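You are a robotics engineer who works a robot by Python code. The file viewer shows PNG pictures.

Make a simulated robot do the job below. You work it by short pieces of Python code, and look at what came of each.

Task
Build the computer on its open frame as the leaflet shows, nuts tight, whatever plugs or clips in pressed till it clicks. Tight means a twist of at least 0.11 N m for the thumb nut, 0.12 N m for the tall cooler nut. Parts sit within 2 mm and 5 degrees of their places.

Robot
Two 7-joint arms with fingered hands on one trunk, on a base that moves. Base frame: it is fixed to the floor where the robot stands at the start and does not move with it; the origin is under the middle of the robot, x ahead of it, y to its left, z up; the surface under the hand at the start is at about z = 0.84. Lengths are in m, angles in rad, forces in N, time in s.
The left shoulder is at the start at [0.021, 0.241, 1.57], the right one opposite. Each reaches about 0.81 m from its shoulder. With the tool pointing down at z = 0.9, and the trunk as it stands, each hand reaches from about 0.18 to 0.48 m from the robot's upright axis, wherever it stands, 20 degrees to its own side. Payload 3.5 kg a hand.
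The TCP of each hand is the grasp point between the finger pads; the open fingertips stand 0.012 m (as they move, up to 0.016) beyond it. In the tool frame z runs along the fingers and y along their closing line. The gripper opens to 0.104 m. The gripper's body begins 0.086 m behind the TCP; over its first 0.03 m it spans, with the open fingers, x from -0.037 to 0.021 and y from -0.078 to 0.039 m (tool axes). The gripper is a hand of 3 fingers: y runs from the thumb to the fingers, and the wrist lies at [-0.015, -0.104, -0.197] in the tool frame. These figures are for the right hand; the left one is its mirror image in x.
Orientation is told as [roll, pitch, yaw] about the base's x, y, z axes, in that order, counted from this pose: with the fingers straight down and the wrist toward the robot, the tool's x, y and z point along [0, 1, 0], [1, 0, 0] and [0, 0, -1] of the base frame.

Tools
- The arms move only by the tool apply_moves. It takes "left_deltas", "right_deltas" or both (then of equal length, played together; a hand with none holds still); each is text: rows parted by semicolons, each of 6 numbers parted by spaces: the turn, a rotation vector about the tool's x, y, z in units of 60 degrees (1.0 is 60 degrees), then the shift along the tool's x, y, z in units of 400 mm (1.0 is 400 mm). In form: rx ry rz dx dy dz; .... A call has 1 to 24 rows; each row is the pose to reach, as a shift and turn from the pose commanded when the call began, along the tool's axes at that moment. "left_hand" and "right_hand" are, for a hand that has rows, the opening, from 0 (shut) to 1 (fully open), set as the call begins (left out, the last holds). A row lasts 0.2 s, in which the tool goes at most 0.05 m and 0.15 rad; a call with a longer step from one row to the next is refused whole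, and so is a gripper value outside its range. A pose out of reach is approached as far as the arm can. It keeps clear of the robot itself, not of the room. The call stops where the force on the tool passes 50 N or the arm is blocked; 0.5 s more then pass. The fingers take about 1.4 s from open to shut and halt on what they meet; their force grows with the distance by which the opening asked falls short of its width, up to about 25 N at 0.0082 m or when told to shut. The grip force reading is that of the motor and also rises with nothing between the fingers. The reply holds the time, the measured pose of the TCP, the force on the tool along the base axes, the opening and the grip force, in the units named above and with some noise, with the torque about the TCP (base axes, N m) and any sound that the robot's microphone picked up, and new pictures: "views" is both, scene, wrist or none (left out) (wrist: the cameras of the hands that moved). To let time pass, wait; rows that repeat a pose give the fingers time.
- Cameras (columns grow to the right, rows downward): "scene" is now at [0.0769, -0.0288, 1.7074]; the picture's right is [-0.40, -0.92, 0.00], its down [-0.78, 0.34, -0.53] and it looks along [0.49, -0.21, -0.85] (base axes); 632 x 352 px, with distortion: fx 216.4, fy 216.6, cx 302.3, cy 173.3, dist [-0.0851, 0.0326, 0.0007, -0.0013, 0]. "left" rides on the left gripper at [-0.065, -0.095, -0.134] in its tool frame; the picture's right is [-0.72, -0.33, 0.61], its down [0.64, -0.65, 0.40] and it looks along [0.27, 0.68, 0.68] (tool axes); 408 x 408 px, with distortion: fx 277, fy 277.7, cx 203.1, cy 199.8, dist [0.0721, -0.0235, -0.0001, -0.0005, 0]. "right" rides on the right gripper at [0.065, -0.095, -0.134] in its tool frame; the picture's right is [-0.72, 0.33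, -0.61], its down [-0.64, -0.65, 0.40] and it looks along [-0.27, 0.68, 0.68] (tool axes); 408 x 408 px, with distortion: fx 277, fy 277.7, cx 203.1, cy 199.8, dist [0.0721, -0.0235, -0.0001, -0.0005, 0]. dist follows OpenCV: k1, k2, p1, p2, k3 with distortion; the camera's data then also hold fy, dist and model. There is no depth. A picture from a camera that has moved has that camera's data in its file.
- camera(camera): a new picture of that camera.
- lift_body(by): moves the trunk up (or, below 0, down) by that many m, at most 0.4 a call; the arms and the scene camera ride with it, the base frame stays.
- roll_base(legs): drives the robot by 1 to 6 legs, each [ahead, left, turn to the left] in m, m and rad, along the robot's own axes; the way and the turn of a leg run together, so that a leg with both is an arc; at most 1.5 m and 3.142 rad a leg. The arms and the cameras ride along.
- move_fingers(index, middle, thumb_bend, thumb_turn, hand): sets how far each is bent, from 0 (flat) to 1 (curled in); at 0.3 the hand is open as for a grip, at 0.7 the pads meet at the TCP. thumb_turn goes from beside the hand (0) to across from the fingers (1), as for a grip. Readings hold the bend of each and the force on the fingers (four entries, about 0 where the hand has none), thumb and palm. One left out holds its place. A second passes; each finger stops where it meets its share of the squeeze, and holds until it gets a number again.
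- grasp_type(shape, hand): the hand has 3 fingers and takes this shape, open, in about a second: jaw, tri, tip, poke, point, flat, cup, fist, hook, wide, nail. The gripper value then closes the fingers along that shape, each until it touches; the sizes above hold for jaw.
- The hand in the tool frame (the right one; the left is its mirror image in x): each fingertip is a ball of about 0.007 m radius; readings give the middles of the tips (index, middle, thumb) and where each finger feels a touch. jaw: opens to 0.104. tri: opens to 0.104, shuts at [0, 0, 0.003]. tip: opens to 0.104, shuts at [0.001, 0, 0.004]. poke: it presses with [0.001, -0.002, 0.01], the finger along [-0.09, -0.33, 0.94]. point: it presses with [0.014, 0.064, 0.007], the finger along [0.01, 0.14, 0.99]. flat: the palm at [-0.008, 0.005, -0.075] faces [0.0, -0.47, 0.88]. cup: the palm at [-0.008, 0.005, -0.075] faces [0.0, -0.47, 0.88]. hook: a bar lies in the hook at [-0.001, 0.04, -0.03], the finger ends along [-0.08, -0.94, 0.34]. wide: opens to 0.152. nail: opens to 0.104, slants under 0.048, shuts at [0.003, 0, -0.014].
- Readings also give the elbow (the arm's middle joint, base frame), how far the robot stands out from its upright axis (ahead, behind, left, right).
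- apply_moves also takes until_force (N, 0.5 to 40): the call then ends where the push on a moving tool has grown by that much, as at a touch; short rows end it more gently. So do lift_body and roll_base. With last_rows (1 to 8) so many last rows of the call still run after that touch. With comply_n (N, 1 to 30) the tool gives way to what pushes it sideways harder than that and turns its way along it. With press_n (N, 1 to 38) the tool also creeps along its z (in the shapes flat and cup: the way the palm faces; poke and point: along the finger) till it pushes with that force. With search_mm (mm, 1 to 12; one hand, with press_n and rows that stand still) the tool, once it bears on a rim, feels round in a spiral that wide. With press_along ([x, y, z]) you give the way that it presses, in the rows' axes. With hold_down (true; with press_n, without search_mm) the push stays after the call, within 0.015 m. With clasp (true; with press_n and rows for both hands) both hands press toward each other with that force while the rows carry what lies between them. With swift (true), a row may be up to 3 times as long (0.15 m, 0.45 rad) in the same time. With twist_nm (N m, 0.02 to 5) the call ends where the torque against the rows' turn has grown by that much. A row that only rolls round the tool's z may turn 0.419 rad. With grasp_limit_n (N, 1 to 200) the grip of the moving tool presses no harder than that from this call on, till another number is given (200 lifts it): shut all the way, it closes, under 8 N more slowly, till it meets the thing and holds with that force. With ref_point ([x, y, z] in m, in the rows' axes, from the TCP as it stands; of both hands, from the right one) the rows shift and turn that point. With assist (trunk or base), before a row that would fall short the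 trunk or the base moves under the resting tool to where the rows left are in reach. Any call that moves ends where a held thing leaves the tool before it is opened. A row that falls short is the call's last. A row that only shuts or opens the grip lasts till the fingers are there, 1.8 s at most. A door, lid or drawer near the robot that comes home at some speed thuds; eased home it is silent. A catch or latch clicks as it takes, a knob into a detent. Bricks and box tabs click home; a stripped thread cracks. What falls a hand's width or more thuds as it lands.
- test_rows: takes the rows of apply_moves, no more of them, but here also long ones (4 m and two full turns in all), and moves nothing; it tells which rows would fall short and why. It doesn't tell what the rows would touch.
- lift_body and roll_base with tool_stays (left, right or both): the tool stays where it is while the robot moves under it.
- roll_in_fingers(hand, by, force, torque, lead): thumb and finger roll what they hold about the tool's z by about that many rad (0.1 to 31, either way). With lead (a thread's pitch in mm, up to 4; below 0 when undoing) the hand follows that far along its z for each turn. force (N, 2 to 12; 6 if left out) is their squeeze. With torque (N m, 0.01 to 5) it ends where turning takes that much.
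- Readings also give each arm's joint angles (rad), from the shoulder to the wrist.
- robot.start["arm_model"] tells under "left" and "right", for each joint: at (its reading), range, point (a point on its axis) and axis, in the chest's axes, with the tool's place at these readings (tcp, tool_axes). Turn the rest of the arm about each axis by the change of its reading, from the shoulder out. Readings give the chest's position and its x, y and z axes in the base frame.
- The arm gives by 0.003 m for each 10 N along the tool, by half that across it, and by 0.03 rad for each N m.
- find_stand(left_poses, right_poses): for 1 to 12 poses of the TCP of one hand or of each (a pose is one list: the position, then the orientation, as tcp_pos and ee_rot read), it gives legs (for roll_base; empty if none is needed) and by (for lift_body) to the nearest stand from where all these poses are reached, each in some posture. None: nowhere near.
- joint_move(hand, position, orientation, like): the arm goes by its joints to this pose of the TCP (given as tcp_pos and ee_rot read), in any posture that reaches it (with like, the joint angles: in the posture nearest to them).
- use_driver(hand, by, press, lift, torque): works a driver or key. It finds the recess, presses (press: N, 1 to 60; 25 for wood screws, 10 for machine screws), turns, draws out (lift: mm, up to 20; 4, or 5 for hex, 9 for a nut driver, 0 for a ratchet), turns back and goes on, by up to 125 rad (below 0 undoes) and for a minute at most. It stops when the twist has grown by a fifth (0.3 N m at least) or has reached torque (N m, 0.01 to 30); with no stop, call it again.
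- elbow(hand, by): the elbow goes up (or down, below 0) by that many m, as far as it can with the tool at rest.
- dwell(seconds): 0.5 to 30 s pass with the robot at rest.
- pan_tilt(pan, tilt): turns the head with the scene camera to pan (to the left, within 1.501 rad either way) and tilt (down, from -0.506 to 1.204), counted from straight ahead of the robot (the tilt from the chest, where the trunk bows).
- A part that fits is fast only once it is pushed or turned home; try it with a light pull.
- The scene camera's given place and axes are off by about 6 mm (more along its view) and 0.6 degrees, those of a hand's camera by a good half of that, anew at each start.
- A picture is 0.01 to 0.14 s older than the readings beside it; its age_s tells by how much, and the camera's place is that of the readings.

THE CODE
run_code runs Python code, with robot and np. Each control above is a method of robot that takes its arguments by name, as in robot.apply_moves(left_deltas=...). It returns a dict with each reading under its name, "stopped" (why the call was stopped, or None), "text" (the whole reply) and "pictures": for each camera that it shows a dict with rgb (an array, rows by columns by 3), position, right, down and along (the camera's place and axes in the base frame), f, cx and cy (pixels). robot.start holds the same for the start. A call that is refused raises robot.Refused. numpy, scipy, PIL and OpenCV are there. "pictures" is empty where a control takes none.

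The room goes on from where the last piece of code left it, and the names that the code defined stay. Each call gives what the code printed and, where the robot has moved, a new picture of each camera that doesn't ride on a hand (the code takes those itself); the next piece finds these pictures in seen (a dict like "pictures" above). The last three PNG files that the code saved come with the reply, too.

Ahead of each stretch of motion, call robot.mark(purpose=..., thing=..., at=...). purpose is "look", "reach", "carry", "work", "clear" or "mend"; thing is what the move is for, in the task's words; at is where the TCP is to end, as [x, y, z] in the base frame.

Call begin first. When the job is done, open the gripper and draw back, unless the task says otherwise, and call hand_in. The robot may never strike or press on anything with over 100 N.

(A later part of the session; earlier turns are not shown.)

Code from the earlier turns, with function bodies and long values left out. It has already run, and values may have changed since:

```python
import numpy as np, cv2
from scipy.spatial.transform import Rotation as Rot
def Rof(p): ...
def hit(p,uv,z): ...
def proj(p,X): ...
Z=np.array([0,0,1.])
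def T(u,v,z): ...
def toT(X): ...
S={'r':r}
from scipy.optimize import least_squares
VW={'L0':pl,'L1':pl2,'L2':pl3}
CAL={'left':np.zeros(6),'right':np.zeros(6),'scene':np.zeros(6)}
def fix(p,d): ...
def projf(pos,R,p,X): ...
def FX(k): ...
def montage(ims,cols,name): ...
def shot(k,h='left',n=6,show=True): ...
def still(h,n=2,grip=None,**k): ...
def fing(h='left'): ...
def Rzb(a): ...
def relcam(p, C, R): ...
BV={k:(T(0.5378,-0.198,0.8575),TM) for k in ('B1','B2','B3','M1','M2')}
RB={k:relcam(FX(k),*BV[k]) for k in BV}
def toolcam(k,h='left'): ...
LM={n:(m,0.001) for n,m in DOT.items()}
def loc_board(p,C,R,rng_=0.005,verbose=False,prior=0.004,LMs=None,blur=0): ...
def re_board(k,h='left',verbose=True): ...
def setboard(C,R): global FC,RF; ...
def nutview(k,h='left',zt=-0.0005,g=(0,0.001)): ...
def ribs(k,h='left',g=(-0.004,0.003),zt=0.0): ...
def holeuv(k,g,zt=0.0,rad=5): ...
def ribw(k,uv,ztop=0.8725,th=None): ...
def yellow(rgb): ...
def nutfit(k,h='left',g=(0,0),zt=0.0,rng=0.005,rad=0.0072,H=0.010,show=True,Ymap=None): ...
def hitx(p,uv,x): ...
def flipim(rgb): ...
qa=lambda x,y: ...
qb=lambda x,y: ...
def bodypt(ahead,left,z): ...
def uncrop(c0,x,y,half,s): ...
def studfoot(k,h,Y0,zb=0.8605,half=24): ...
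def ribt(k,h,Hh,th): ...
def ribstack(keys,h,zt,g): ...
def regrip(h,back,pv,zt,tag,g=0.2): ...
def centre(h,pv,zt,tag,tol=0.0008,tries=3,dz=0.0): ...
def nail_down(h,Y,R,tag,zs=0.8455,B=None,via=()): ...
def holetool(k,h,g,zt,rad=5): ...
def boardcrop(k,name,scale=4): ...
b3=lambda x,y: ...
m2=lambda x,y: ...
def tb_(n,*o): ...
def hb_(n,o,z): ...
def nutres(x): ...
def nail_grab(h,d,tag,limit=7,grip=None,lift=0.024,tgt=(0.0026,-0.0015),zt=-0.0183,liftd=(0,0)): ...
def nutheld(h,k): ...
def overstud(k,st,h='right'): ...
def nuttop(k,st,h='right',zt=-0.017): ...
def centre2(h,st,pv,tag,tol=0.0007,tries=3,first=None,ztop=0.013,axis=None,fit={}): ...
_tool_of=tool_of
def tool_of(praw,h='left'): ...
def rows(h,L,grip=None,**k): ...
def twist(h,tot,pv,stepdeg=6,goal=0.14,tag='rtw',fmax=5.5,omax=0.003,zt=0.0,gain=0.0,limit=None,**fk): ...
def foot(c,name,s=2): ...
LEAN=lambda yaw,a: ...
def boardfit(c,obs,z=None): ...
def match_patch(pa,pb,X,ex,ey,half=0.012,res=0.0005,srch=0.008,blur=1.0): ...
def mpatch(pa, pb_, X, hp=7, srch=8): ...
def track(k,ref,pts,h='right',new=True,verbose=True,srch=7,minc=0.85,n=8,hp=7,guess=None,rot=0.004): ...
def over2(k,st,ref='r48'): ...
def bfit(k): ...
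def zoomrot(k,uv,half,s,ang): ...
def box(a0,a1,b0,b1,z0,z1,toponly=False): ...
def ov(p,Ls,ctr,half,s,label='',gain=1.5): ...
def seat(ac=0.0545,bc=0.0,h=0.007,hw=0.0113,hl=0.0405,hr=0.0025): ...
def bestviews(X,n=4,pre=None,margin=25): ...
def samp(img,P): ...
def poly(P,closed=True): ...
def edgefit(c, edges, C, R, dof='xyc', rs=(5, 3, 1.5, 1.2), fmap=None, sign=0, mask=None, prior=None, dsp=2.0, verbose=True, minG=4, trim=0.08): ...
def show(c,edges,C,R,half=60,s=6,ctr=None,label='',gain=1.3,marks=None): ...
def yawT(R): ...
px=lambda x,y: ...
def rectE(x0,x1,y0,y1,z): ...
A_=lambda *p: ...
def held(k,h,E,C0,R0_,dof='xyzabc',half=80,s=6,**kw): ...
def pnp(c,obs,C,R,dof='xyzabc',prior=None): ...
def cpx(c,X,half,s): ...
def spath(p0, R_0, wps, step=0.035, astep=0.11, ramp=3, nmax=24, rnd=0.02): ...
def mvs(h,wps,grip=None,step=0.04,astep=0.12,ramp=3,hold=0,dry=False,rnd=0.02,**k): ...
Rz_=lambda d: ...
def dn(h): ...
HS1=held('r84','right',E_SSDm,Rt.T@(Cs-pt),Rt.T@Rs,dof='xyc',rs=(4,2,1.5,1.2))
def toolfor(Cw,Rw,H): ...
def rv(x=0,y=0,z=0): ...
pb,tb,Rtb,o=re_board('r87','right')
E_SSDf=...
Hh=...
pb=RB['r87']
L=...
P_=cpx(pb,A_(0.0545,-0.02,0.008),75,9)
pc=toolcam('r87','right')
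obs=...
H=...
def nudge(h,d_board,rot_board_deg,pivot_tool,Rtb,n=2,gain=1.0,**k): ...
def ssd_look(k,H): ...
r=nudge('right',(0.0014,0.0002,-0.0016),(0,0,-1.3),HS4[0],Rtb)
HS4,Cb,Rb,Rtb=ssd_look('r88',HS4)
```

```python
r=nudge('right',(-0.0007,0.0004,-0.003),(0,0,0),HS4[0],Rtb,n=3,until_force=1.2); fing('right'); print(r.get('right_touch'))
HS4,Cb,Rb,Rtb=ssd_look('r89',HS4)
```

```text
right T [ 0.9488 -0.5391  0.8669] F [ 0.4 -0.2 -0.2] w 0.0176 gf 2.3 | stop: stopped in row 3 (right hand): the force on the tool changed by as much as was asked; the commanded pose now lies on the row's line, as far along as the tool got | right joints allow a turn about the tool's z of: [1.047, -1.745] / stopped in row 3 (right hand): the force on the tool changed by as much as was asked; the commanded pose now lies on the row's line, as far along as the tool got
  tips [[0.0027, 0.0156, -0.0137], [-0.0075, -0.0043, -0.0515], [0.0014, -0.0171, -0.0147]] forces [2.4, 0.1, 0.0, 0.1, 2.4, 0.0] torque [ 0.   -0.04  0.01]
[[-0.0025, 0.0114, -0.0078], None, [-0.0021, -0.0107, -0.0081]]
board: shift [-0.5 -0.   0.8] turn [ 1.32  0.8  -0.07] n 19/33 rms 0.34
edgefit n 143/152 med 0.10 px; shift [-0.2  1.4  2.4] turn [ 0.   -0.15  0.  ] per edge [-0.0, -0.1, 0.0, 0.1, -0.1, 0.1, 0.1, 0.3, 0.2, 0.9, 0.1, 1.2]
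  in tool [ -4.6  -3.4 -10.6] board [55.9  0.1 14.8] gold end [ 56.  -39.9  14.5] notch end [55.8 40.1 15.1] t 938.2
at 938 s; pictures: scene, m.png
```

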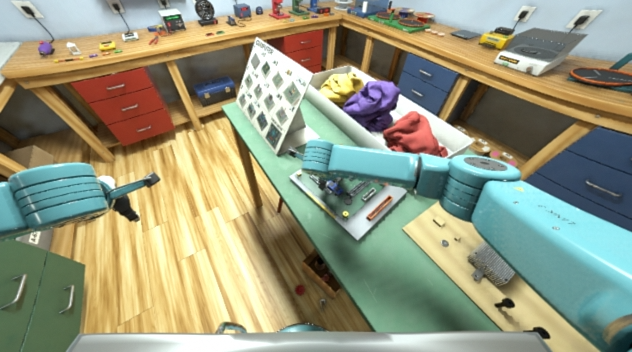

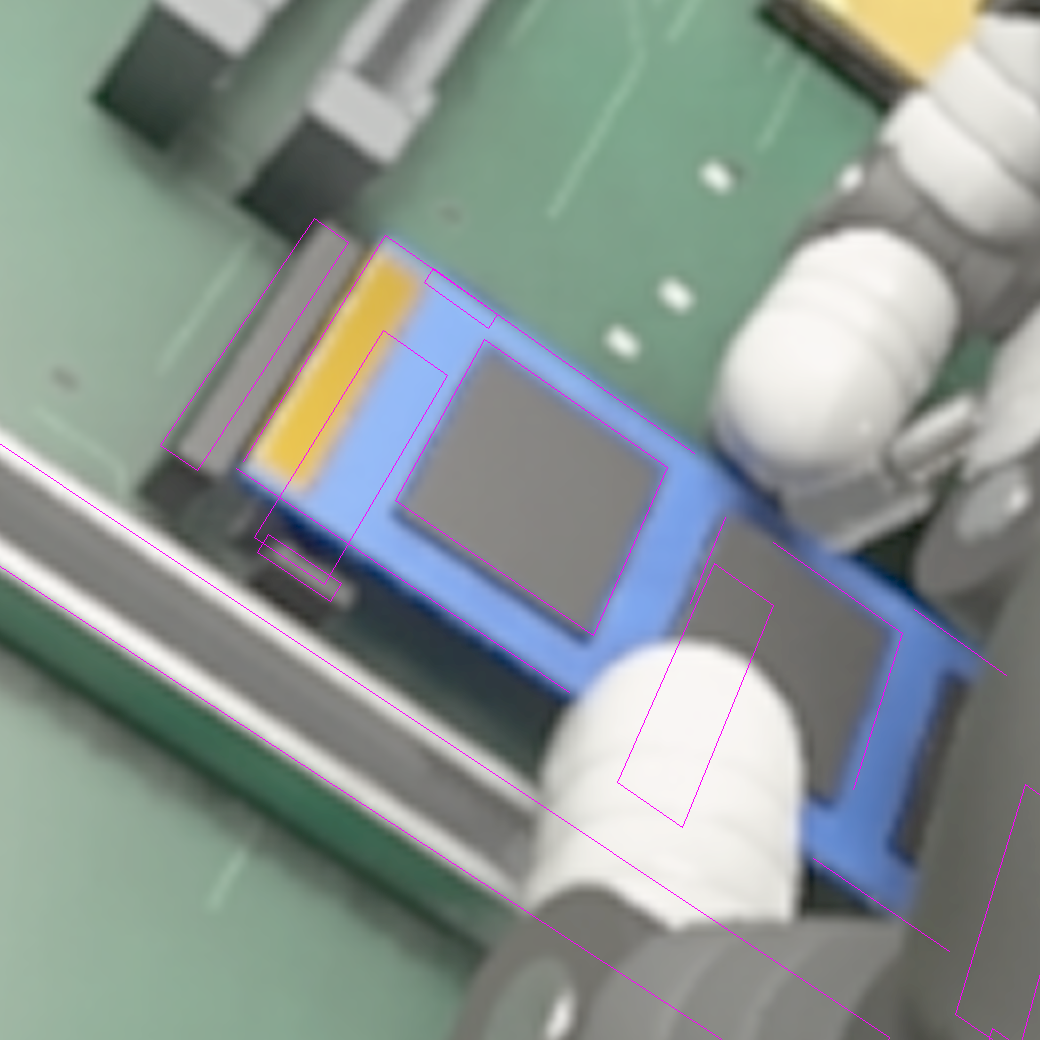

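```python
print(CAL)
print({k:((v[0]*1e3).round(1).tolist(),v[1]) for k,v in LM.items()})
for k in BV:
    if k.startswith('r') and len(k)<=3:
        C,R=BV[k]; pt,Rt=_tool_of(VW[k],'right'); print(k,toT(C).round(4),'yaw %.2f'%yawT(R),'tilt in tool',np.degrees(Rt.T@np.cross(Z,R[:,2])).round(2),'handyaw %.0f'%(np.degrees(np.arctan2(*toT(-Rt[:,1])[[1,0]]))))
```

```text
{'left': array([-0.0001,  0.0004,  0.0015,  0.0013, -0.0006,  0.0026]), 'right': array([-0.0018, -0.0001,  0.0059,  0.0011,  0.0066, -0.0024]), 'scene': array([0., 0., 0., 0., 0., 0.])}
{'p0': ([-83.7, -6.0, 0.0], 0.001), 'p1': ([-75.5, -32.9, 0.0], 0.001), 'p2': ([-72.8, -27.0, -0.0], 0.001), 'p3': ([-67.3, -23.8, 0.0], 0.001), 'p4': ([-69.5, -18.3, -0.0], 0.001), 'p5': ([-63.8, -17.2, -0.0], 0.001), 'p6': ([-69.3, -12.3, -0.0], 0.001), 'p7': ([-72.8, 31.8, -0.0], 0.001), 'p8': ([-66.8, 35.7, 0.0], 0.001), 'p9': ([-44.9, -35.9, 0.0], 0.001), 'p10': ([-3.9, 46.3, 0.0], 0.001), 'p11': ([1.4, 37.5, 0.0], 0.001), 'p12': ([6.5, 18.7, -0.0], 0.001), 'p13': ([12.7, 19.8, -0.0], 0.001), 'p14': ([9.9, -16.7, -0.0], 0.001), 'p15': ([23.2, -15.2, -0.0], 0.001), 'p16': ([30.4, -17.4, 0.0], 0.001), 'p17': ([28.0, 24.4, -0.0], 0.001), 'p18': ([45.8, 21.9, -0.0], 0.001), 'p19': ([43.2, -27.4, 0.0], 0.001), 'p20': ([47.4, -15.8, 0.0], 0.001), 'p21': ([51.4, -23.9, -0.0], 0.001), 'p22': ([62.5, 25.2, -0.0], 0.001), 'p23': ([59.3, -70.3, -0.0], 0.001), 'p30': ([21.6, -65.2, -0.0], 0.001), 'p31': ([-47.6, -65.1, 0.0], 0.001), 'p32': ([69.3, 7.5, -0.0], 0.001), 'c0': ([-55.0, -74.9, 7.2], 0.0028), 'c1': ([-44.0, -74.9, 7.2], 0.0028), 'c2': ([-33.0, -74.9, 7.2], 0.0028), 'c3': ([-22.0, -74.9, 7.2], 0.0028), 'c4': ([-11.0, -74.9, 7.2], 0.0028), 'c5': ([-0.0, -74.9, 7.2], 0.0028)}
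r5 [ 0.9085 -0.5301  0.8662] yaw 4.57 tilt in tool [-0.04 -0.1  -0.  ] handyaw 80
r18 [ 0.9013 -0.5314  0.8628] yaw 5.38 tilt in tool [ 0.08 -0.26 -0.  ] handyaw 100
r22 [ 0.9006 -0.5297  0.8629] yaw 5.53 tilt in tool [ 0.09 -0.27 -0.  ] handyaw 100
r23 [ 0.901  -0.5315  0.8628] yaw 5.44 tilt in tool [ 0.11 -0.31 -0.  ] handyaw 100
r24 [ 0.8998 -0.5308  0.8635] yaw 5.43 tilt in tool [ 0.02 -0.24 -0.  ] handyaw 100
r25 [ 0.9014 -0.5306  0.8619] yaw 5.42 tilt in tool [ 0.2 -0.3 -0. ] handyaw 100
r26 [ 0.9006 -0.5413  0.8623] yaw 6.87 tilt in tool [ 0.06 -0.11 -0.  ] handyaw 2
r27 [ 0.8991 -0.5406  0.8628] yaw 6.90 tilt in tool [-0.06  0.07 -0.  ] handyaw 108
r28 [ 0.899  -0.5401  0.8632] yaw 6.94 tilt in tool [-0.14  0.    0.  ] handyaw 108
r29 [ 0.899  -0.5402  0.8633] yaw 6.93 tilt in tool [-0.1  -0.03  0.  ] handyaw 108
r30 [ 0.899  -0.5401  0.8634] yaw 6.93 tilt in tool [-0.02 -0.15  0.  ] handyaw 108
r31 [ 0.9001 -0.5389  0.8623] yaw 6.91 tilt in tool [-0.1   0.02  0.  ] handyaw 106
r32 [ 0.8983 -0.5407  0.8632] yaw 7.09 tilt in tool [-0.12  0.09 -0.  ] handyaw 108
r33 [ 0.8985 -0.5394  0.8628] yaw 7.19 tilt in tool [-0.01 -0.07 -0.  ] handyaw 106
r35 [ 0.8952 -0.5399  0.8628] yaw 8.43 tilt in tool [-0.06 -0.03 -0.  ] handyaw 110
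r36 [ 0.8936 -0.541   0.8629] yaw 8.47 tilt in tool [-0.12 -0.06  0.  ] handyaw 108
r37 [ 0.8949 -0.5404  0.863 ] yaw 8.55 tilt in tool [-0.16  0.02  0.  ] handyaw 108
r38 [ 0.8946 -0.5408  0.863 ] yaw 8.44 tilt in tool [ 0.11 -0.01 -0.  ] handyaw 108
r39 [ 0.8956 -0.5419  0.8604] yaw 8.19 tilt in tool [-0.55 -1.16 -0.15] handyaw 54
r40 [ 0.8941 -0.5407  0.8619] yaw 8.40 tilt in tool [-0.2  -1.26 -0.15] handyaw 58
r47 [ 0.8948 -0.5382  0.8655] yaw 8.51 tilt in tool [0.31 0.48 0.25] handyaw 72
r48 [ 0.893  -0.5375  0.8653] yaw 8.62 tilt in tool [0. 0. 0.] handyaw 80
r49 [ 0.8929 -0.5389  0.8663] yaw 8.55 tilt in tool [-0.01 -0.01 -0.  ] handyaw 80
r50 [ 0.8948 -0.54    0.8655] yaw 8.58 tilt in tool [ 0.02 -0.11  0.02] handyaw 80
r51 [ 0.8936 -0.5381  0.8655] yaw 8.74 tilt in tool [0.04 0.03 0.03] handyaw 80
r52 [ 0.8944 -0.54    0.8645] yaw 8.51 tilt in tool [-0.03 -0.06 -0.02] handyaw 80
r53 [ 0.893  -0.5375  0.8614] yaw 8.62 tilt in tool [0. 0. 0.] handyaw 100
r54 [ 0.893  -0.5375  0.8614] yaw 8.62 tilt in tool [0. 0. 0.] handyaw 100
r61 [ 0.8956 -0.5409  0.8637] yaw 8.57 tilt in tool [ 0.01 -0.89 -0.01] handyaw 34
r62 [ 0.8933 -0.5404  0.8611] yaw 8.59 tilt in tool [-0.04 -1.29 -0.  ] handyaw 35
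r67 [ 0.8934 -0.5405  0.8616] yaw 8.74 tilt in tool [-0.28 -1.31 -0.  ] handyaw 39
r87 [ 0.8937 -0.5398  0.8633] yaw 8.75 tilt in tool [-0.36 -1.35  0.04] handyaw 10
r88 [ 0.8926 -0.5406  0.8619] yaw 8.56 tilt in tool [-1.09 -1.41 -0.04] handyaw 9
r89 [ 0.8927 -0.54    0.8631] yaw 8.68 tilt in tool [-0.59 -1.42  0.01] handyaw 9
at 938 s; pictures: none, as the robot has not moved
```

```python
import io,contextlib
from scipy.sparse import lil_matrix
DET={}
for k in list(BV):
    if k not in VW or len(k)>4: continue
    h='right' if k.startswith('r') else 'left'; c=FX(k)
    try: C,R,o,e=loc_board(c,*BV[k],rng_=0.0012,blur=0.5 if h=='right' else 0,prior=0.02)
    except Exception as ex: continue
    if len(o)>=9: DET[k]=(relcam(c,C,R),o,e,C,R)
print({k:(len(v[1]),round(v[2],2)) for k,v in DET.items()})
names=list(LM); X0=np.array([LM[n][0] for n in names]); ks=list(DET)
def unpack(x):
    X=X0.copy(); X[:,:2]+=x[:2*len(names)].reshape(-1,2); X[[n[0]=='c' for n in names],2]+=x[2*len(names)]; return X,x[2*len(names)+1:].reshape(-1,6)
def res(x):
    X,cp=unpack(x); out=[]
    for k,d in zip(ks,cp):
        p,o=DET[k][:2]; ii=[names.index(n) for n in o]
        out.append((projf(p['position']+d[:3],Rot.from_rotvec(d[3:]).as_matrix()@Rof(p),p,X[ii])-np.array(list(o.values()))).ravel())
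    out.append((X-X0)[:,:2].ravel()/0.003*0.2); return np.concatenate(out)
x0=np.zeros(2*len(names)+1+6*len(ks)); o_=least_squares(res,x0,loss='soft_l1',f_scale=0.25,x_scale=0.001,max_nfev=30)
X1,cp=unpack(o_.x); print('rms',np.sqrt(np.mean(res(x0)**2)),np.sqrt(np.mean(o_.fun**2)))
print({n:((X1[i]-X0[i])*1e3).round(1).tolist() for i,n in enumerate(names)})
BAP={}
for k,d in zip(ks,cp):
    p=dict(DET[k][0]); Rn=Rot.from_rotvec(d[3:]).as_matrix()@Rof(p); p['position']=p['position']+d[:3]; p['right'],p['down'],p['along']=Rn.T; BAP[k]=p
    c=FX(k); R=Rof(c)@Rn.T; C=c['position']-R@p['position']; h='right' if k.startswith('r') else 'left'; pt,Rt=_tool_of(VW[k],h)
    print(k,len(DET[k][1]),toT(C).round(4),'yaw %.2f'%yawT(R),'tilt T',np.degrees(toT(np.cross(Z,R[:,2])))[:2].round(2),'tool',np.degrees(Rt.T@np.cross(Z,R[:,2]))[:2].round(2),'hy %.0f'%(np.degrees(np.arctan2(*toT(-Rt[:,1])[[1,0]]))))
```

```text
{'B1': (20, np.float64(0.15)), 'B2': (18, np.float64(0.1)), 'B3': (13, np.float64(0.11)), 'M1': (18, np.float64(0.14)), 'M2': (12, np.float64(0.12)), 'B9': (13, np.float64(0.09)), 'B10': (17, np.float64(0.32)), 'B11': (13, np.float64(0.32)), 'B14': (20, np.float64(0.27)), 'B16': (11, np.float64(0.31)), 'G1': (24, np.float64(0.21)), 'N1b': (10, np.float64(0.28)), 'N1i': (9, np.float64(0.3)), 'N1j': (9, np.float64(0.33)), 'N1r': (9, np.float64(0.33)), 'r18': (22, np.float64(0.34)), 'r22': (21, np.float64(0.39)), 'r23': (21, np.float64(0.33)), 'r24': (21, np.float64(0.35)), 'r25': (20, np.float64(0.36)), 'r27': (18, np.float64(0.25)), 'r28': (18, np.float64(0.26)), 'r29': (18, np.float64(0.29)), 'r30': (18, np.float64(0.31)), 'r31': (19, np.float64(0.3)), 'r32': (19, np.float64(0.33)), 'r33': (19, np.float64(0.29)), 'r35': (18, np.float64(0.29)), 'r36': (18, np.float64(0.32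)), 'r37': (17, np.float64(0.32)), 'r38': (18, np.float64(0.33)), 'r39': (17, np.float64(0.39)), 'r40': (18, np.float64(0.37)), 'r48': (9, np.float64(0.21)), 'r52': (11, np.float64(0.32)), 'r61': (15, np.float64(0.33)), 'r62': (23, np.float64(0.34)), 'r67': (24, np.float64(0.26)), 'r87': (19, np.float64(0.32)), 'r88': (17, np.float64(0.34)), 'r89': (19, np.float64(0.33))}
rms 0.20551518556056633 0.12415982333287154
{'p0': [0.1, -0.1, 0.0], 'p1': [0.1, 0.1, 0.0], 'p2': [0.2, -0.0, 0.0], 'p3': [0.2, -0.0, 0.0], 'p4': [0.1, 0.1, 0.0], 'p5': [0.2, 0.1, 0.0], 'p6': [0.1, 0.1, 0.0], 'p7': [-0.1, 0.0, 0.0], 'p8': [-0.2, -0.1, 0.0], 'p9': [0.1, 0.0, 0.0], 'p10': [0.0, -0.1, 0.0], 'p11': [-0.0, 0.1, 0.0], 'p12': [-0.0, 0.2, 0.0], 'p13': [0.0, 0.1, 0.0], 'p14': [-0.0, -0.1, 0.0], 'p15': [-0.0, -0.1, 0.0], 'p16': [-0.1, -0.1, 0.0], 'p17': [-0.1, 0.0, 0.0], 'p18': [-0.0, 0.1, 0.0], 'p19': [0.0, 0.0, 0.0], 'p20': [-0.0, -0.1, 0.0], 'p21': [0.0, -0.2, 0.0], 'p22': [-0.1, 0.1, 0.0], 'p23': [0.1, 0.2, 0.0], 'p30': [0.0, -0.1, 0.0], 'p31': [0.1, -0.1, 0.0], 'p32': [0.1, -0.0, 0.0], 'c0': [-0.2, -0.1, -1.2], 'c1': [-0.1, -0.1, -1.2], 'c2': [-0.1, -0.1, -1.2], 'c3': [-0.1, -0.0, -1.2], 'c4': [-0.1, 0.0, -1.2], 'c5': [-0.1, 0.0, -1.2]}
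B1 20 [ 0.5378 -0.1963  0.857 ] yaw -0.40 tilt T [ 0.   -0.02] tool [-0.   -0.02] hy -90
B2 18 [ 0.5365 -0.1971  0.8568] yaw -0.39 tilt T [-0.01 -0.02] tool [ 0.01 -0.02] hy -90
B3 13 [ 0.5376 -0.1985  0.8565] yaw -0.37 tilt T [-0.01  0.01] tool [0.01 0.01] hy -90
M1 18 [ 0.5375 -0.1977  0.857 ] yaw -0.37 tilt T [0.08 0.06] tool [-0.09 -0.03] hy -35
M2 12 [ 0.5386 -0.1978  0.8572] yaw -0.30 tilt T [-0.1   0.01] tool [0.07 0.06] hy -57
B9 13 [ 0.5372 -0.2003  0.8562] yaw -0.38 tilt T [0.02 0.  ] tool [-0.02  0.  ] hy -93
B10 17 [ 0.537  -0.1983  0.8562] yaw -0.41 tilt T [ 0.19 -0.45] tool [0.19 0.41] hy 86
B11 13 [ 0.5382 -0.1994  0.8561] yaw -0.30 tilt T [ 0.36 -0.15] tool [0.36 0.12] hy 86
B14 20 [ 0.5397 -0.1908  0.8574] yaw -0.35 tilt T [ 0.2  -0.13] tool [0.19 0.11] hy 87
B16 11 [ 0.5395 -0.1897  0.8571] yaw -0.27 tilt T [ 0.53 -0.06] tool [0.51 0.02] hy 85
G1 24 [ 0.8967 -0.5275  0.8614] yaw 3.55 tilt T [-0.1   0.16] tool [-0.16  0.1 ] hy 0
N1b 10 [ 0.9003 -0.5308  0.8611] yaw 4.13 tilt T [1.86 0.42] tool [-0.02 -1.9 ] hy 12
N1i 9 [ 0.9018 -0.531   0.8632] yaw 5.34 tilt T [1.   0.12] tool [1.   0.13] hy 104
N1j 9 [ 0.902  -0.5305  0.8632] yaw 5.40 tilt T [ 1.23 -0.06] tool [1.18 0.36] hy 104
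N1r 9 [ 0.9    -0.5305  0.8628] yaw 4.36 tilt T [ 1.17 -0.22] tool [1.1  0.46] hy 102
r18 22 [ 0.9014 -0.5315  0.8628] yaw 5.35 tilt T [-0.52  0.42] tool [-0.45 -0.5 ] hy 100
r22 21 [ 0.9007 -0.5299  0.8629] yaw 5.50 tilt T [-0.52  0.43] tool [-0.44 -0.51] hy 100
r23 21 [ 0.9011 -0.5316  0.8629] yaw 5.41 tilt T [-0.47  0.54] tool [-0.37 -0.61] hy 100
r24 21 [ 0.8999 -0.5311  0.8635] yaw 5.38 tilt T [-0.57  0.48] tool [-0.48 -0.57] hy 100
r25 20 [ 0.9015 -0.5308  0.8619] yaw 5.39 tilt T [-0.41  0.48] tool [-0.32 -0.55] hy 100
r27 18 [ 0.8992 -0.5407  0.863 ] yaw 6.88 tilt T [-0.49  0.35] tool [-0.36 -0.48] hy 108
r28 18 [ 0.8991 -0.5402  0.8635] yaw 6.95 tilt T [-0.58  0.34] tool [-0.45 -0.51] hy 108
r29 18 [ 0.8991 -0.5403  0.8635] yaw 6.93 tilt T [-0.55  0.41] tool [-0.39 -0.56] hy 108
r30 18 [ 0.8991 -0.5401  0.8636] yaw 6.93 tilt T [-0.53  0.46] tool [-0.36 -0.61] hy 108
r31 19 [ 0.9002 -0.5391  0.8623] yaw 6.89 tilt T [-0.63  0.19] tool [-0.56 -0.36] hy 106
r32 19 [ 0.8984 -0.5408  0.8635] yaw 7.10 tilt T [-0.56  0.25] tool [-0.45 -0.41] hy 108
r33 19 [ 0.8986 -0.5395  0.8629] yaw 7.17 tilt T [-0.54  0.31] tool [-0.43 -0.45] hy 106
r35 18 [ 0.8953 -0.54    0.863 ] yaw 8.40 tilt T [-0.51  0.44] tool [-0.33 -0.59] hy 110
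r36 18 [ 0.8937 -0.5411  0.8631] yaw 8.44 tilt T [-0.61  0.46] tool [-0.43 -0.63] hy 108
r37 17 [ 0.895  -0.5405  0.8632] yaw 8.55 tilt T [-0.62  0.32] tool [-0.49 -0.5 ] hy 108
r38 18 [ 0.8947 -0.541   0.8632] yaw 8.41 tilt T [-0.36  0.43] tool [-0.21 -0.52] hy 108
r39 17 [ 0.8958 -0.5416  0.861 ] yaw 8.21 tilt T [-0.29  0.83] tool [-0.72 -0.5 ] hy 54
r40 18 [ 0.8942 -0.5403  0.8626] yaw 8.45 tilt T [-0.03  0.78] tool [-0.44 -0.65] hy 58
r48 9 [ 0.893  -0.5367  0.8665] yaw 9.07 tilt T [0.18 0.27] tool [ 0.1  -0.29] hy 80
r52 11 [ 0.8947 -0.5382  0.8671] yaw 8.79 tilt T [0.98 0.11] tool [ 0.75 -0.28] hy 80
r61 15 [ 0.8954 -0.541   0.8637] yaw 8.64 tilt T [0.11 0.78] tool [-0.58 -0.53] hy 34
r62 23 [ 0.8934 -0.5404  0.8613] yaw 8.60 tilt T [0.47 0.78] tool [-0.37 -0.83] hy 35
r67 24 [ 0.8935 -0.5404  0.862 ] yaw 8.75 tilt T [0.29 0.89] tool [-0.51 -0.78] hy 39
r87 19 [ 0.8942 -0.5398  0.8635] yaw 8.78 tilt T [0.42 0.39] tool [-0.32 -0.48] hy 10
r88 17 [ 0.8933 -0.5405  0.8623] yaw 8.62 tilt T [0.33 1.08] tool [-1.02 -0.49] hy 9
r89 19 [ 0.8931 -0.54    0.8633] yaw 8.71 tilt T [0.46 0.63] tool [-0.56 -0.55] hy 9
at 938 s; pictures: none, as the robot has not moved
```

```python
LM={n:(X1[i],LM[n][1]) for i,n in enumerate(names)}
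ep={'A':['r18','r22','r23','r24','r25'],'B':['r27','r28','r29','r30','r31'],'C':['r35','r36','r37','r38'],'E':['r39','r40','r61','r62','r67','r87','r88','r89']}
def resc(x,zb=0.8614,w=1):
    out=[]
    for j,(e,kk) in enumerate(ep.items()):
        b=x[6+3*j:9+3*j]; C=T(b[0],b[1],zb); R=Rzb(b[2])
        for k in kk:
            c=fix(VW[k],x[:6]); p=BAP[k]; ww=0.5 if e!='E' else 1
            piv=p['position']+0.17*p['along']; pw=c['position']+0.17*c['along']
            out+=list(ww*(C+R@piv-pw)/0.0008)+list(ww*Rot.from_matrix(R@Rof(p)@Rof(c).T).as_rotvec()/np.radians(0.17))
    return np.r_[out,x[:3]/[0.003,0.003,0.005],x[3:6]/np.radians(0.4)]
x0=np.r_[CAL['right'],0.901,-0.531,0.094,0.899,-0.540,0.121,0.895,-0.54,0.147,0.894,-0.54,0.15]
o2=least_squares(resc,x0,x_scale=0.001); print(o2.x.round(4),np.sqrt(np.mean(resc(x0)**2)),np.sqrt(np.mean(o2.fun**2)))
# effect on where the pinch point is seen
for cal in (CAL['right'],o2.x[:6]):
    p_,R_=_tool_of(VW['r89'],'right'); pc=relcam(fix(VW['r89'],cal),p_,R_); print(proj(pc,A_(0.0024,-0.0013,-0.018)),proj(pc,A_(0.0022,0.0236,-0.014)),proj(pc,A_(0,0,0.012)))
```

```text
[-0.0007  0.001   0.0057 -0.0046 -0.0039  0.0051  0.8997 -0.5295  0.0901  0.898  -0.5386  0.1164  0.8932 -0.5395  0.1436  0.8955 -0.5392  0.1461] 1.5564057667565534 0.585089324716017
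[212.892  246.3789] [220.9209 217.7535] [185.7407 260.919 ]
[214.172  242.6261] [222.2147 214.2498] [187.4519 257.5079]
at 938 s; pictures: none, as the robot has not moved
```

```python
pc=toolcam('r84','right'); uvS=proj(pc,HS1[0])
p_,R_=_tool_of(VW['r78'],'right')
FT=[(A_(0.002,0.0235,-0.0142),A_(220.1,219.9),0.8),(A_(0.0015,-0.0239,-0.0148),A_(195.8,285.8),1.0)]
def resc2(x):
    pc=relcam(fix(VW['r78'],x[:6]),p_,R_); e=[(proj(pc,X)-uv)/s for X,uv,s in FT]
    # held SSD: its middle line lies at y=0, its top 8.8 mm above the TCP
    e.append([hit(pc,uvS[None],-0.0088)[1]/0.0004])
    return np.r_[resc(x),2*np.concatenate(e)]
o3=least_squares(resc2,o2.x,x_scale=0.001); print(o3.x.round(4),np.sqrt(np.mean(o3.fun**2)),o3.fun[-5:].round(1))
for cal in (CAL['right'],o3.x[:6]):
    pc=relcam(fix(VW['r78'],cal),p_,R_); print([proj(pc,X)-uv for X,uv,s in FT],hit(pc,uvS[None],-0.0088))
    for k in ['r18','r27','r36','r39','r40','r61','r62','r67','r87','r89']:
        c=fix(VW[k],cal); p=BAP[k]; R=Rof(c)@Rof(p).T; C=c['position']-R@p['position']; print('   ',k,toT(C).round(4),np.degrees(toT(np.cross(Z,R[:,2])))[:2].round(2),round(yawT(R),2))
```

```text
[ 0.0007 -0.0012  0.0079 -0.0028 -0.005   0.0031  0.9007 -0.5328  0.0929  0.8994 -0.5418  0.1192  0.8947 -0.5426  0.1464  0.8928 -0.541   0.1489] 0.7472434255609646 [ 2.  -2.6 -0.8  1.1 -0. ]
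[array([ 1.2113, -1.9495]), array([ 0.9055, -1.8571])] [-0.005  -0.0011 -0.0088]
    r18 [ 0.9014 -0.5315  0.8628] [-0.52  0.42] 5.35
    r27 [ 0.8992 -0.5407  0.863 ] [-0.49  0.35] 6.88
    r36 [ 0.8937 -0.5411  0.8631] [-0.61  0.46] 8.44
    r39 [ 0.8958 -0.5416  0.861 ] [-0.29  0.83] 8.21
    r40 [ 0.8942 -0.5403  0.8626] [-0.03  0.78] 8.45
    r61 [ 0.8954 -0.541   0.8637] [0.11 0.78] 8.64
    r62 [ 0.8934 -0.5404  0.8613] [0.47 0.78] 8.6
    r67 [ 0.8935 -0.5404  0.862 ] [0.29 0.89] 8.75
    r87 [ 0.8942 -0.5398  0.8635] [0.42 0.39] 8.78
    r89 [ 0.8931 -0.54    0.8633] [0.46 0.63] 8.71
[array([ 0.7822, -1.0554]), array([-0.4073,  0.5309])] [-0.005  -0.     -0.0088]
    r18 [ 0.9014 -0.5332  0.8618] [ 0.07 -0.07] 5.27
    r27 [ 0.8994 -0.5422  0.8617] [ 0.17 -0.05] 6.8
    r36 [ 0.8937 -0.543   0.8619] [0.05 0.07] 8.36
    r39 [ 0.8943 -0.5428  0.8614] [-0.23  0.07] 8.2
    r40 [ 0.8931 -0.5416  0.863 ] [0.09 0.02] 8.43
    r61 [ 0.8935 -0.5415  0.8622] [-0.08  0.04] 8.55
    r62 [ 0.8925 -0.5411  0.8599] [0.28 0.04] 8.51
    r67 [ 0.8926 -0.5414  0.8615] [0.15 0.14] 8.66
    r87 [ 0.8925 -0.5398  0.862 ] [-0.06 -0.2 ] 8.72
    r89 [ 0.8915 -0.5399  0.8618] [-0.03  0.05] 8.65
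at 938 s; pictures: none, as the robot has not moved
```

```python
CAL_OLD=CAL['right'].copy(); CAL['right']=o3.x[:6].copy(); FC=T(0.8928,-0.5410,0.8614); RF=Rzb(0.1500)
HM=np.zeros((408,408),np.uint8); cv2.fillPoly(HM,[np.array([(140,330),(160,290),(172,262),(192,235),(198,205),(235,160),(280,138),(310,122),(408,140),(408,390),(345,300),(275,368),(215,368),(150,365)],np.int32)],1); HMASK={'right':HM>0,'left':HM[:,::-1]>0}
def mvfit(fn,x0,views,sig,rs=(2,1.5,1.2),minG=8,dsp=1.5,trim=0.12):
    x=np.array(x0,float); x0=np.array(x0,float)
    for rr in rs:
        E=fn(x); data=[]
        for k in views:
            c=BAP[k]; img=c['rgb'].astype(np.float32); mask=HMASK['right' if k[0]=='r' else 'left']; Ei=[];Ts=[]
            for i,(A,B) in enumerate(E):
                if min((A-c['position'])@c['along'],(B-c['position'])@c['along'])<0.04: continue
                n=int(np.clip(np.linalg.norm(proj(c,A)-proj(c,B))/dsp,2,60)); Ei+=[i]*n; Ts+=list(np.linspace(trim,1-trim,n))
            if not Ei: continue
            Ei=np.array(Ei);Ts=np.array(Ts)[:,None]; EA=np.array(E); Ps=EA[Ei,0]*(1-Ts)+EA[Ei,1]*Ts; Ds=EA[Ei,1]-EA[Ei,0]; Ds/=np.linalg.norm(Ds,axis=1)[:,None]
            uv=proj(c,Ps); tg=proj(c,Ps+Ds*0.0005)-uv; tg/=np.linalg.norm(tg,axis=1)[:,None]; nn=np.c_[tg[:,1],-tg[:,0]]
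            s=np.arange(-rr-0.6,rr+0.61,0.1); pr=samp(img,uv[:,None]+nn[:,None]*s[None,:,None]); g=np.linalg.norm(pr[:,12:]-pr[:,:-12],axis=2); sm=s[6:-6]
            j=(g*np.exp(-0.5*(sm/(1.2*rr))**2)).argmax(1); ok=(g[np.arange(len(j)),j]>minG)&(j>0)&(j<len(sm)-1)&(uv.min(1)>3)&(uv.max(1)<404)
            ok&=~mask[np.clip(uv[:,1].astype(int),0,407),np.clip(uv[:,0].astype(int),0,407)]
            if ok.any(): data.append((c,Ei[ok],Ts[ok],(uv+nn*sm[j][:,None])[ok],nn[ok]))
        def f(x):
            EA=np.array(fn(x)); return np.concatenate([((proj(c,EA[Ei,0]*(1-Ts)+EA[Ei,1]*Ts).reshape(-1,2)-tg_)*nn).sum(1) for c,Ei,Ts,tg_,nn in data]+[(x-x0)/sig*0.3])
        o=least_squares(f,x,loss='cauchy',f_scale=0.3,x_scale=0.001); x=o.x
    print('mvfit n',len(o.fun),'med %.2f'%np.median(abs(o.fun)),(x*1e3).round(2)); return x
def mvshow(E,views,ctr,half=40,s=6,cols=4,name='a.png',gain=1.6):
    montage([show(BAP[k],E,np.zeros(3),np.eye(3),half,s,ctr=ctr,label=k,gain=gain) for k in views],cols,name)
def f_seat(x):
    ac,bc,hw,hl,h,t,wa,g0,g1,tg=x; E=[]
    for sg in (-1,1):
        E+=rectE(ac-wa,ac+wa,bc+sg*hl,bc+sg*(hl+t),h)
        for s2 in (-1,1): E+=rectE(ac+s2*hw,ac+s2*(hw+tg),bc+sg*g0,bc+sg*g1,h)
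    return E
VS=['B1','B2','M1','M2','B9','B10','B14','G1','r18','r27','r36','r61','r62','r67','r48']
xs=mvfit(f_seat,[.0545,0.0,.012,.0412,.008,.003,.011,.029,.035,.0015],VS,np.array([.001]*10))
f_pci=lambda x:rectE(x[0],x[1],x[2],x[3],x[4])
xp=mvfit(f_pci,[.0725,.079,-.0685,.020,.0105],VS+['r87','r89'],np.array([.001]*5))
ims=[show(BAP[k],f_seat(xs)+f_pci(xp),np.zeros(3),np.eye(3),35,7,ctr=(0.058,b,0.008),label=k,gain=1.6) for b in (-0.036,0.034) for k in ('r61','r18','G1','r89')]
montage(ims,4,'a.png')
```

```text
mvfit n 1300 med 0.21 [54.65  0.47 12.41 40.8   8.88  3.74 10.81 29.15 35.11  0.79]
mvfit n 1469 med 0.13 [ 71.97  79.37 -68.93  20.17  10.4 ]
at 938 s; pictures: a.png
```

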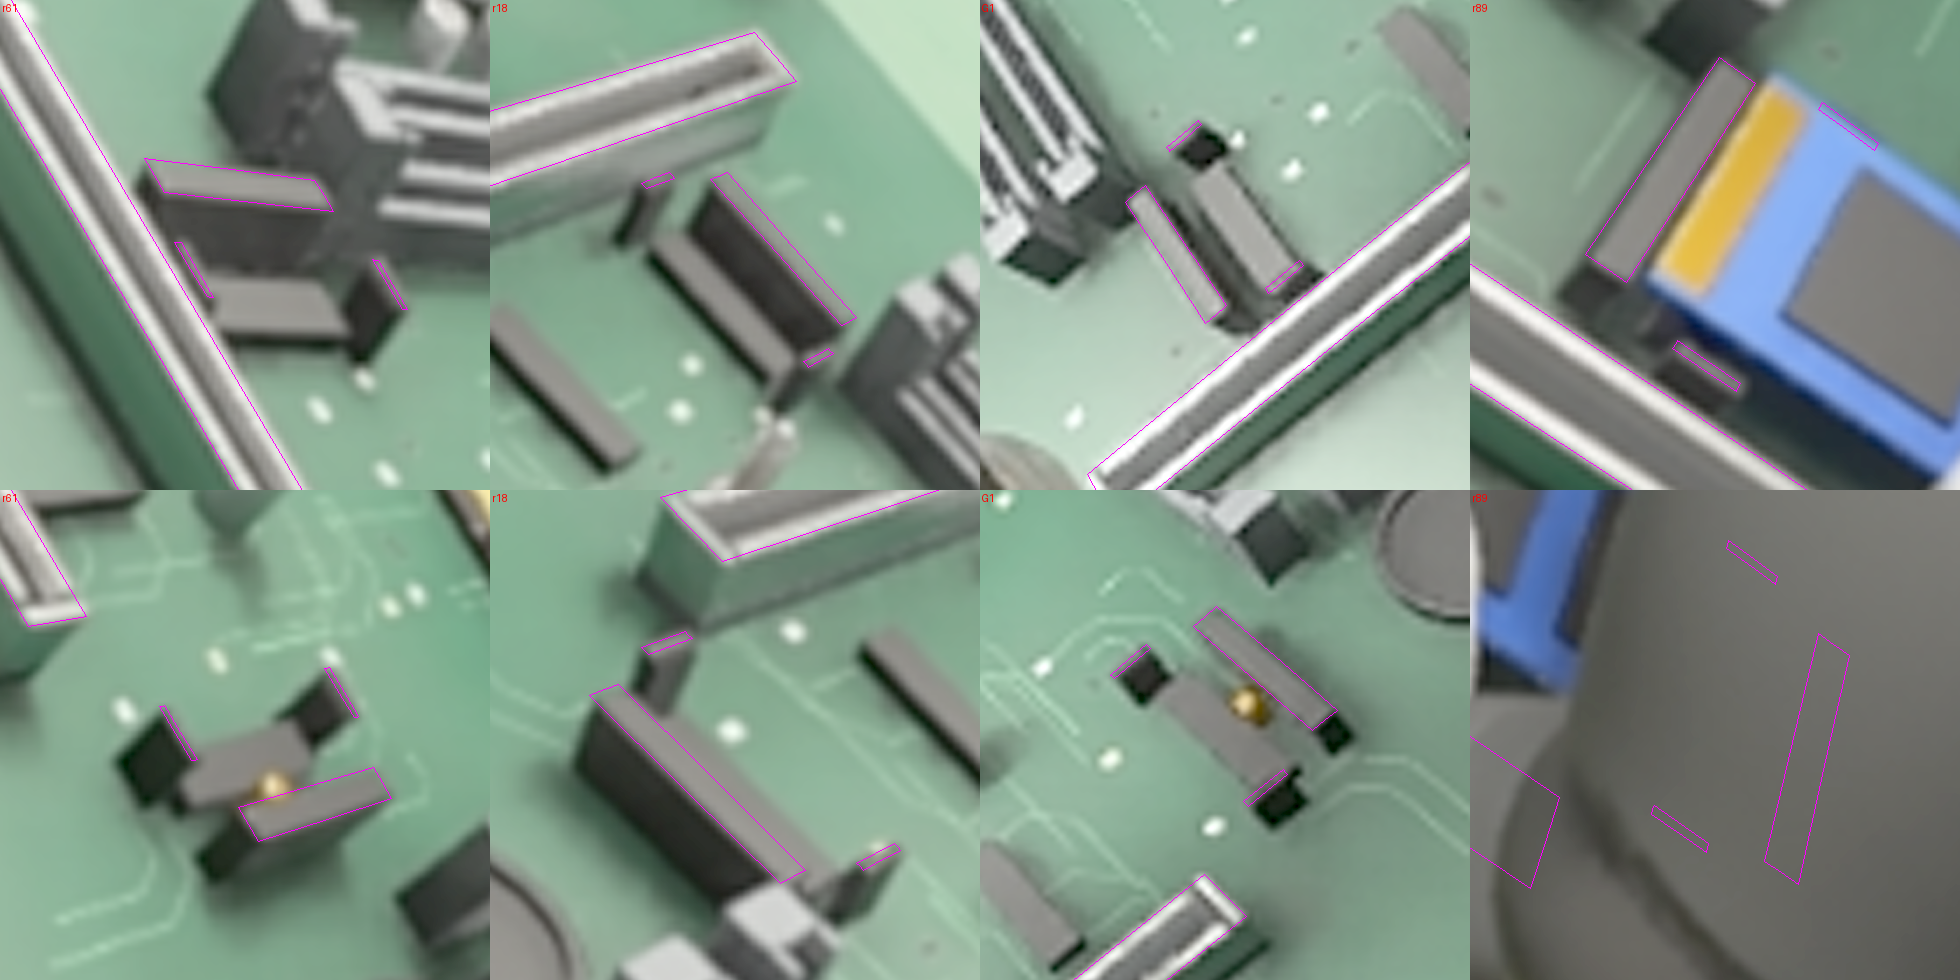

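```python
SEAT=f_seat(xs); PCI=f_pci(xp)
def re_board(k,h='left',verbose=True,rng_=0.005):
    c=FX(k); C,R,o,e=loc_board(c,FC,RF,verbose=verbose,blur=0.5 if h=='right' else 0,prior=0.002,rng_=rng_); BV[k]=(C,R); RB[k]=relcam(c,C,R)
    pt,Rt=tool_of(VW[k],h); return RB[k],R.T@(pt-C),R.T@Rt,o
def ssd_look(k,H,new=True):
    if new: shot(k,'right',n=8,show=False)
    pb,tb,Rtb,o=re_board(k,'right'); pc=toolcam(k,'right')
    H=edgefit(pc,E_SSDf,*H,'xzb',rs=(2,1.5,1.2),prior=[0.002,0.0002,0.06]); Cb=tb+Rtb@H[0]; Rb=Rtb@H[1]
    print('  in tool',(H[0]*1e3).round(1),'board',(Cb*1e3).round(1),'gold end',((Cb+0.04*Rb[:,0])*1e3).round(1),'notch end',((Cb-0.04*Rb[:,0])*1e3).round(1),'t',S['r']['time'])
    L=[np.array(e) for e in SEAT+PCI]+[Cb+np.array(e)@Rb.T for e in E_SSDf]
    ov(pb,L,[0.0545,-0.02,0.008],65,8,gain=1.8).save('m.png'); return H,Cb,Rb,Rtb
pc=toolcam('r87','right'); H=pnp(pc,obs,A_(-0.0047,0,-0.0085),HS4[1],'xyzbc',prior=[0.002,0.0003,0.0005,0.06,0.02]); print((H[0]*1e3).round(1),H[1].T.round(3).tolist())
H=edgefit(pc,E_SSDf,*H,'xyzbc',rs=(1.5,1.2),prior=[0.002,0.0001,0.0002,0.06,0.02]); print((H[0]*1e3).round(1),H[1].T.round(3).tolist()); HS4=H
for k in ('r87','r88','r89'): H,Cb,Rb,Rtb=ssd_look(k,HS4,False)
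```

```text
pnp res [ 0.  -0.1  0.1  0.3 -0.5 -1.1 -0.4 -0.9  0.3  0.1 -0.5 -1.   1.   0.5  1.2  0.7 -0.1 -1.1  0.6  0.2]
[-5.2 -0.3 -7.7] [[0.992, -0.003, 0.129], [-0.001, -1.0, -0.017], [0.129, 0.017, -0.992]]
edgefit n 141/152 med 0.10 px; shift [ 0.1 -0.  -0.1] turn [ 0.   -0.17 -0.12] per edge [0.1, -0.2, -0.2, -0.1, 0.1, 0.0, -0.1, 0.3, 0.6, 0.1, -0.1, 0.7]
[-5.1 -0.3 -7.6] [[0.992, -0.001, 0.126], [0.002, -1.0, -0.017], [0.126, 0.017, -0.992]]
board: shift [-0.2  1.3  0.9] turn [ 0.01 -0.21  0.12] n 20/33 rms 0.24
edgefit n 142/152 med 0.12 px; shift [ 0.  0. -0.] turn [ 0. -0.  0.] per edge [0.1, -0.2, -0.2, -0.2, 0.1, 0.0, -0.0, 0.3, 0.6, 0.0, -0.0, 0.8]
  in tool [-5.1 -0.3 -7.6] board [52.5 -0.2 13.9] gold end [ 53.4 -40.2  12.9] notch end [51.6 39.7 14.9] t 938.2
board: shift [-0.3  0.8  0.5] turn [-0.03  0.05  0.08] n 19/33 rms 0.19
edgefit n 143/152 med 0.12 px; shift [-0.  0. -0.] turn [ 0.   -0.08  0.  ] per edge [0.1, -0.1, -0.2, 0.1, 0.1, 0.0, -0.0, 0.3, 0.6, 0.0, 0.0, 0.7]
  in tool [-5.1 -0.3 -7.5] board [54.7 -0.1 12.8] gold end [ 54.8 -40.1  11.9] notch end [54.7 39.9 13.8] t 938.2
board: shift [-1.3  1.1  0.4] turn [-0.07  0.01  0.04] n 19/33 rms 0.21
edgefit n 150/152 med 0.15 px; shift [-0.5  0.   0.4] turn [ 0.   -0.15  0.  ] per edge [0.1, 0.1, 0.1, 0.3, -0.1, 0.1, -0.1, 0.5, 0.7, 0.1, 0.2, 0.7]
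  in tool [-5.6 -0.3 -8. ] board [54.3  0.2 12.7] gold end [ 54.4 -39.8  11.8] notch end [54.2 40.2 13.6] t 938.2
at 938 s; pictures: m.png
```

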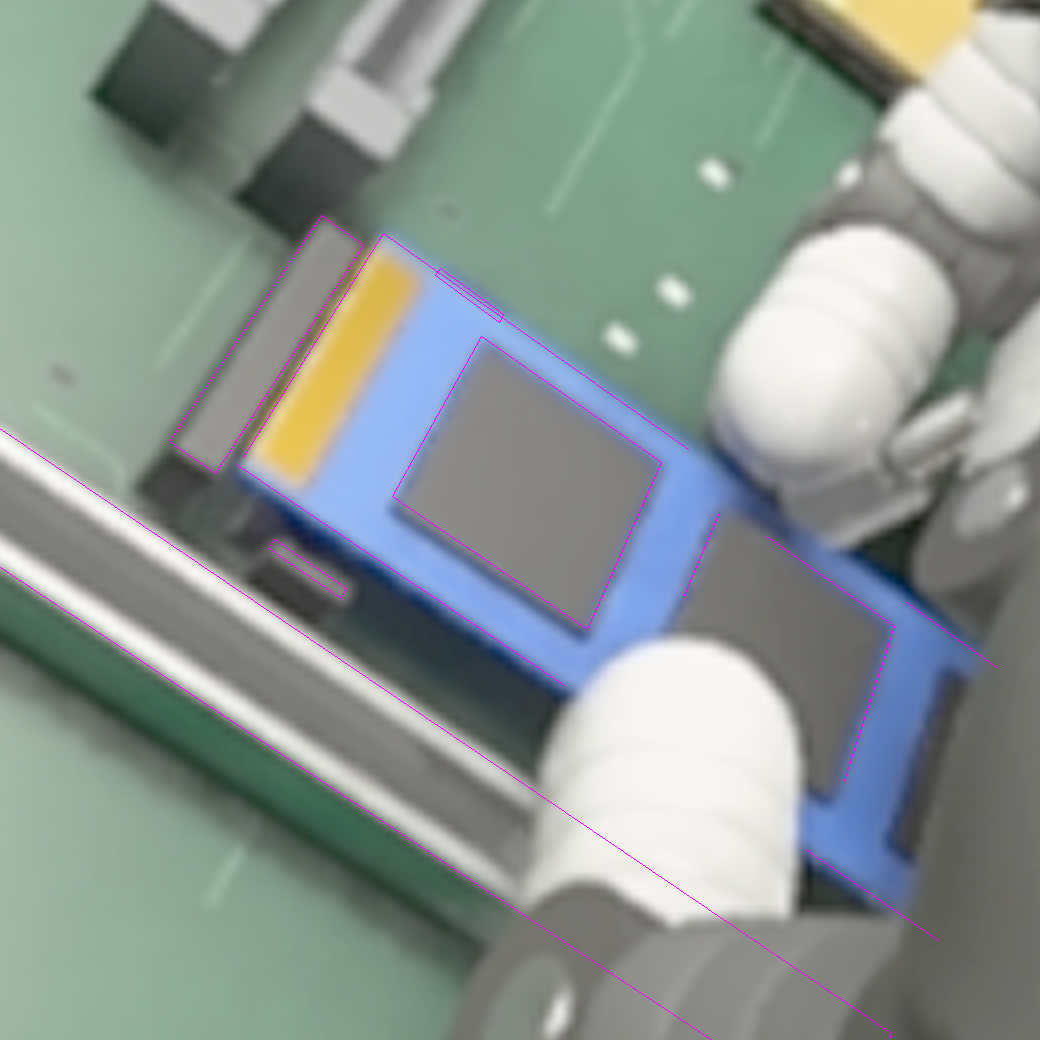

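```python
r=still('right',3,grip=0.24,grasp_limit_n=7); fing('right'); print([l for l in r['text'].split('\n') if 'sound' in l or 'heard' in l])
shot('r90','right',n=8,show=False); pb,tb,Rtb,o=re_board('r90','right')
Cb,Rb=edgefit(pb,E_SSDf,A_(0.05465,0.0005,0.0038),rv(z=-90),'xyzbc',rs=(4,2,1.5,1.2),prior=[0.002,0.001,0.002,0.06,0.02]); print((Cb*1e3).round(1),Rb.T.round(3).tolist())
ov(pb,[np.array(e) for e in SEAT+PCI]+[A_(0.05465,0.0005,0.0038)+np.array(e)@rv(z=-90).T for e in E_SSDf],[0.0545,-0.02,0.008],65,8,gain=1.8).save('m.png')
```

```text
right T [ 0.9491 -0.5385  0.8663] F [ 0.  -0.9  0.1] w 0.024 gf 0.0 | stop: None | right joints allow a turn about the tool's z of: [1.047, -1.745]
  tips [[0.0029, 0.0203, -0.0139], [-0.0081, -0.0045, -0.0483], [0.0022, -0.0206, -0.0148]] forces [0.0, 0.1, 0.0, 0.0, 0.0, 0.1] torque [ 0.   -0.01 -0.02]
[]
board: shift [ 0.  -0.2  0.4] turn [ 0.02 -0.02  0.13] n 19/33 rms 0.23
edgefit n 99/149 med 0.48 px; shift [ 3.7  5.7 12.4] turn [ 0.   -8.81  8.69] per edge [-0.1, 0.4, 0.1, -0.2, 1.1, None, 0.0, 0.0, 0.2, -0.1, 0.2, 0.3]
[60.3 -3.2 16.2] [[0.15, -0.977, 0.153], [0.989, 0.15, -0.012], [-0.012, 0.153, 0.988]]
at 940 s; pictures: scene, m.png
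```

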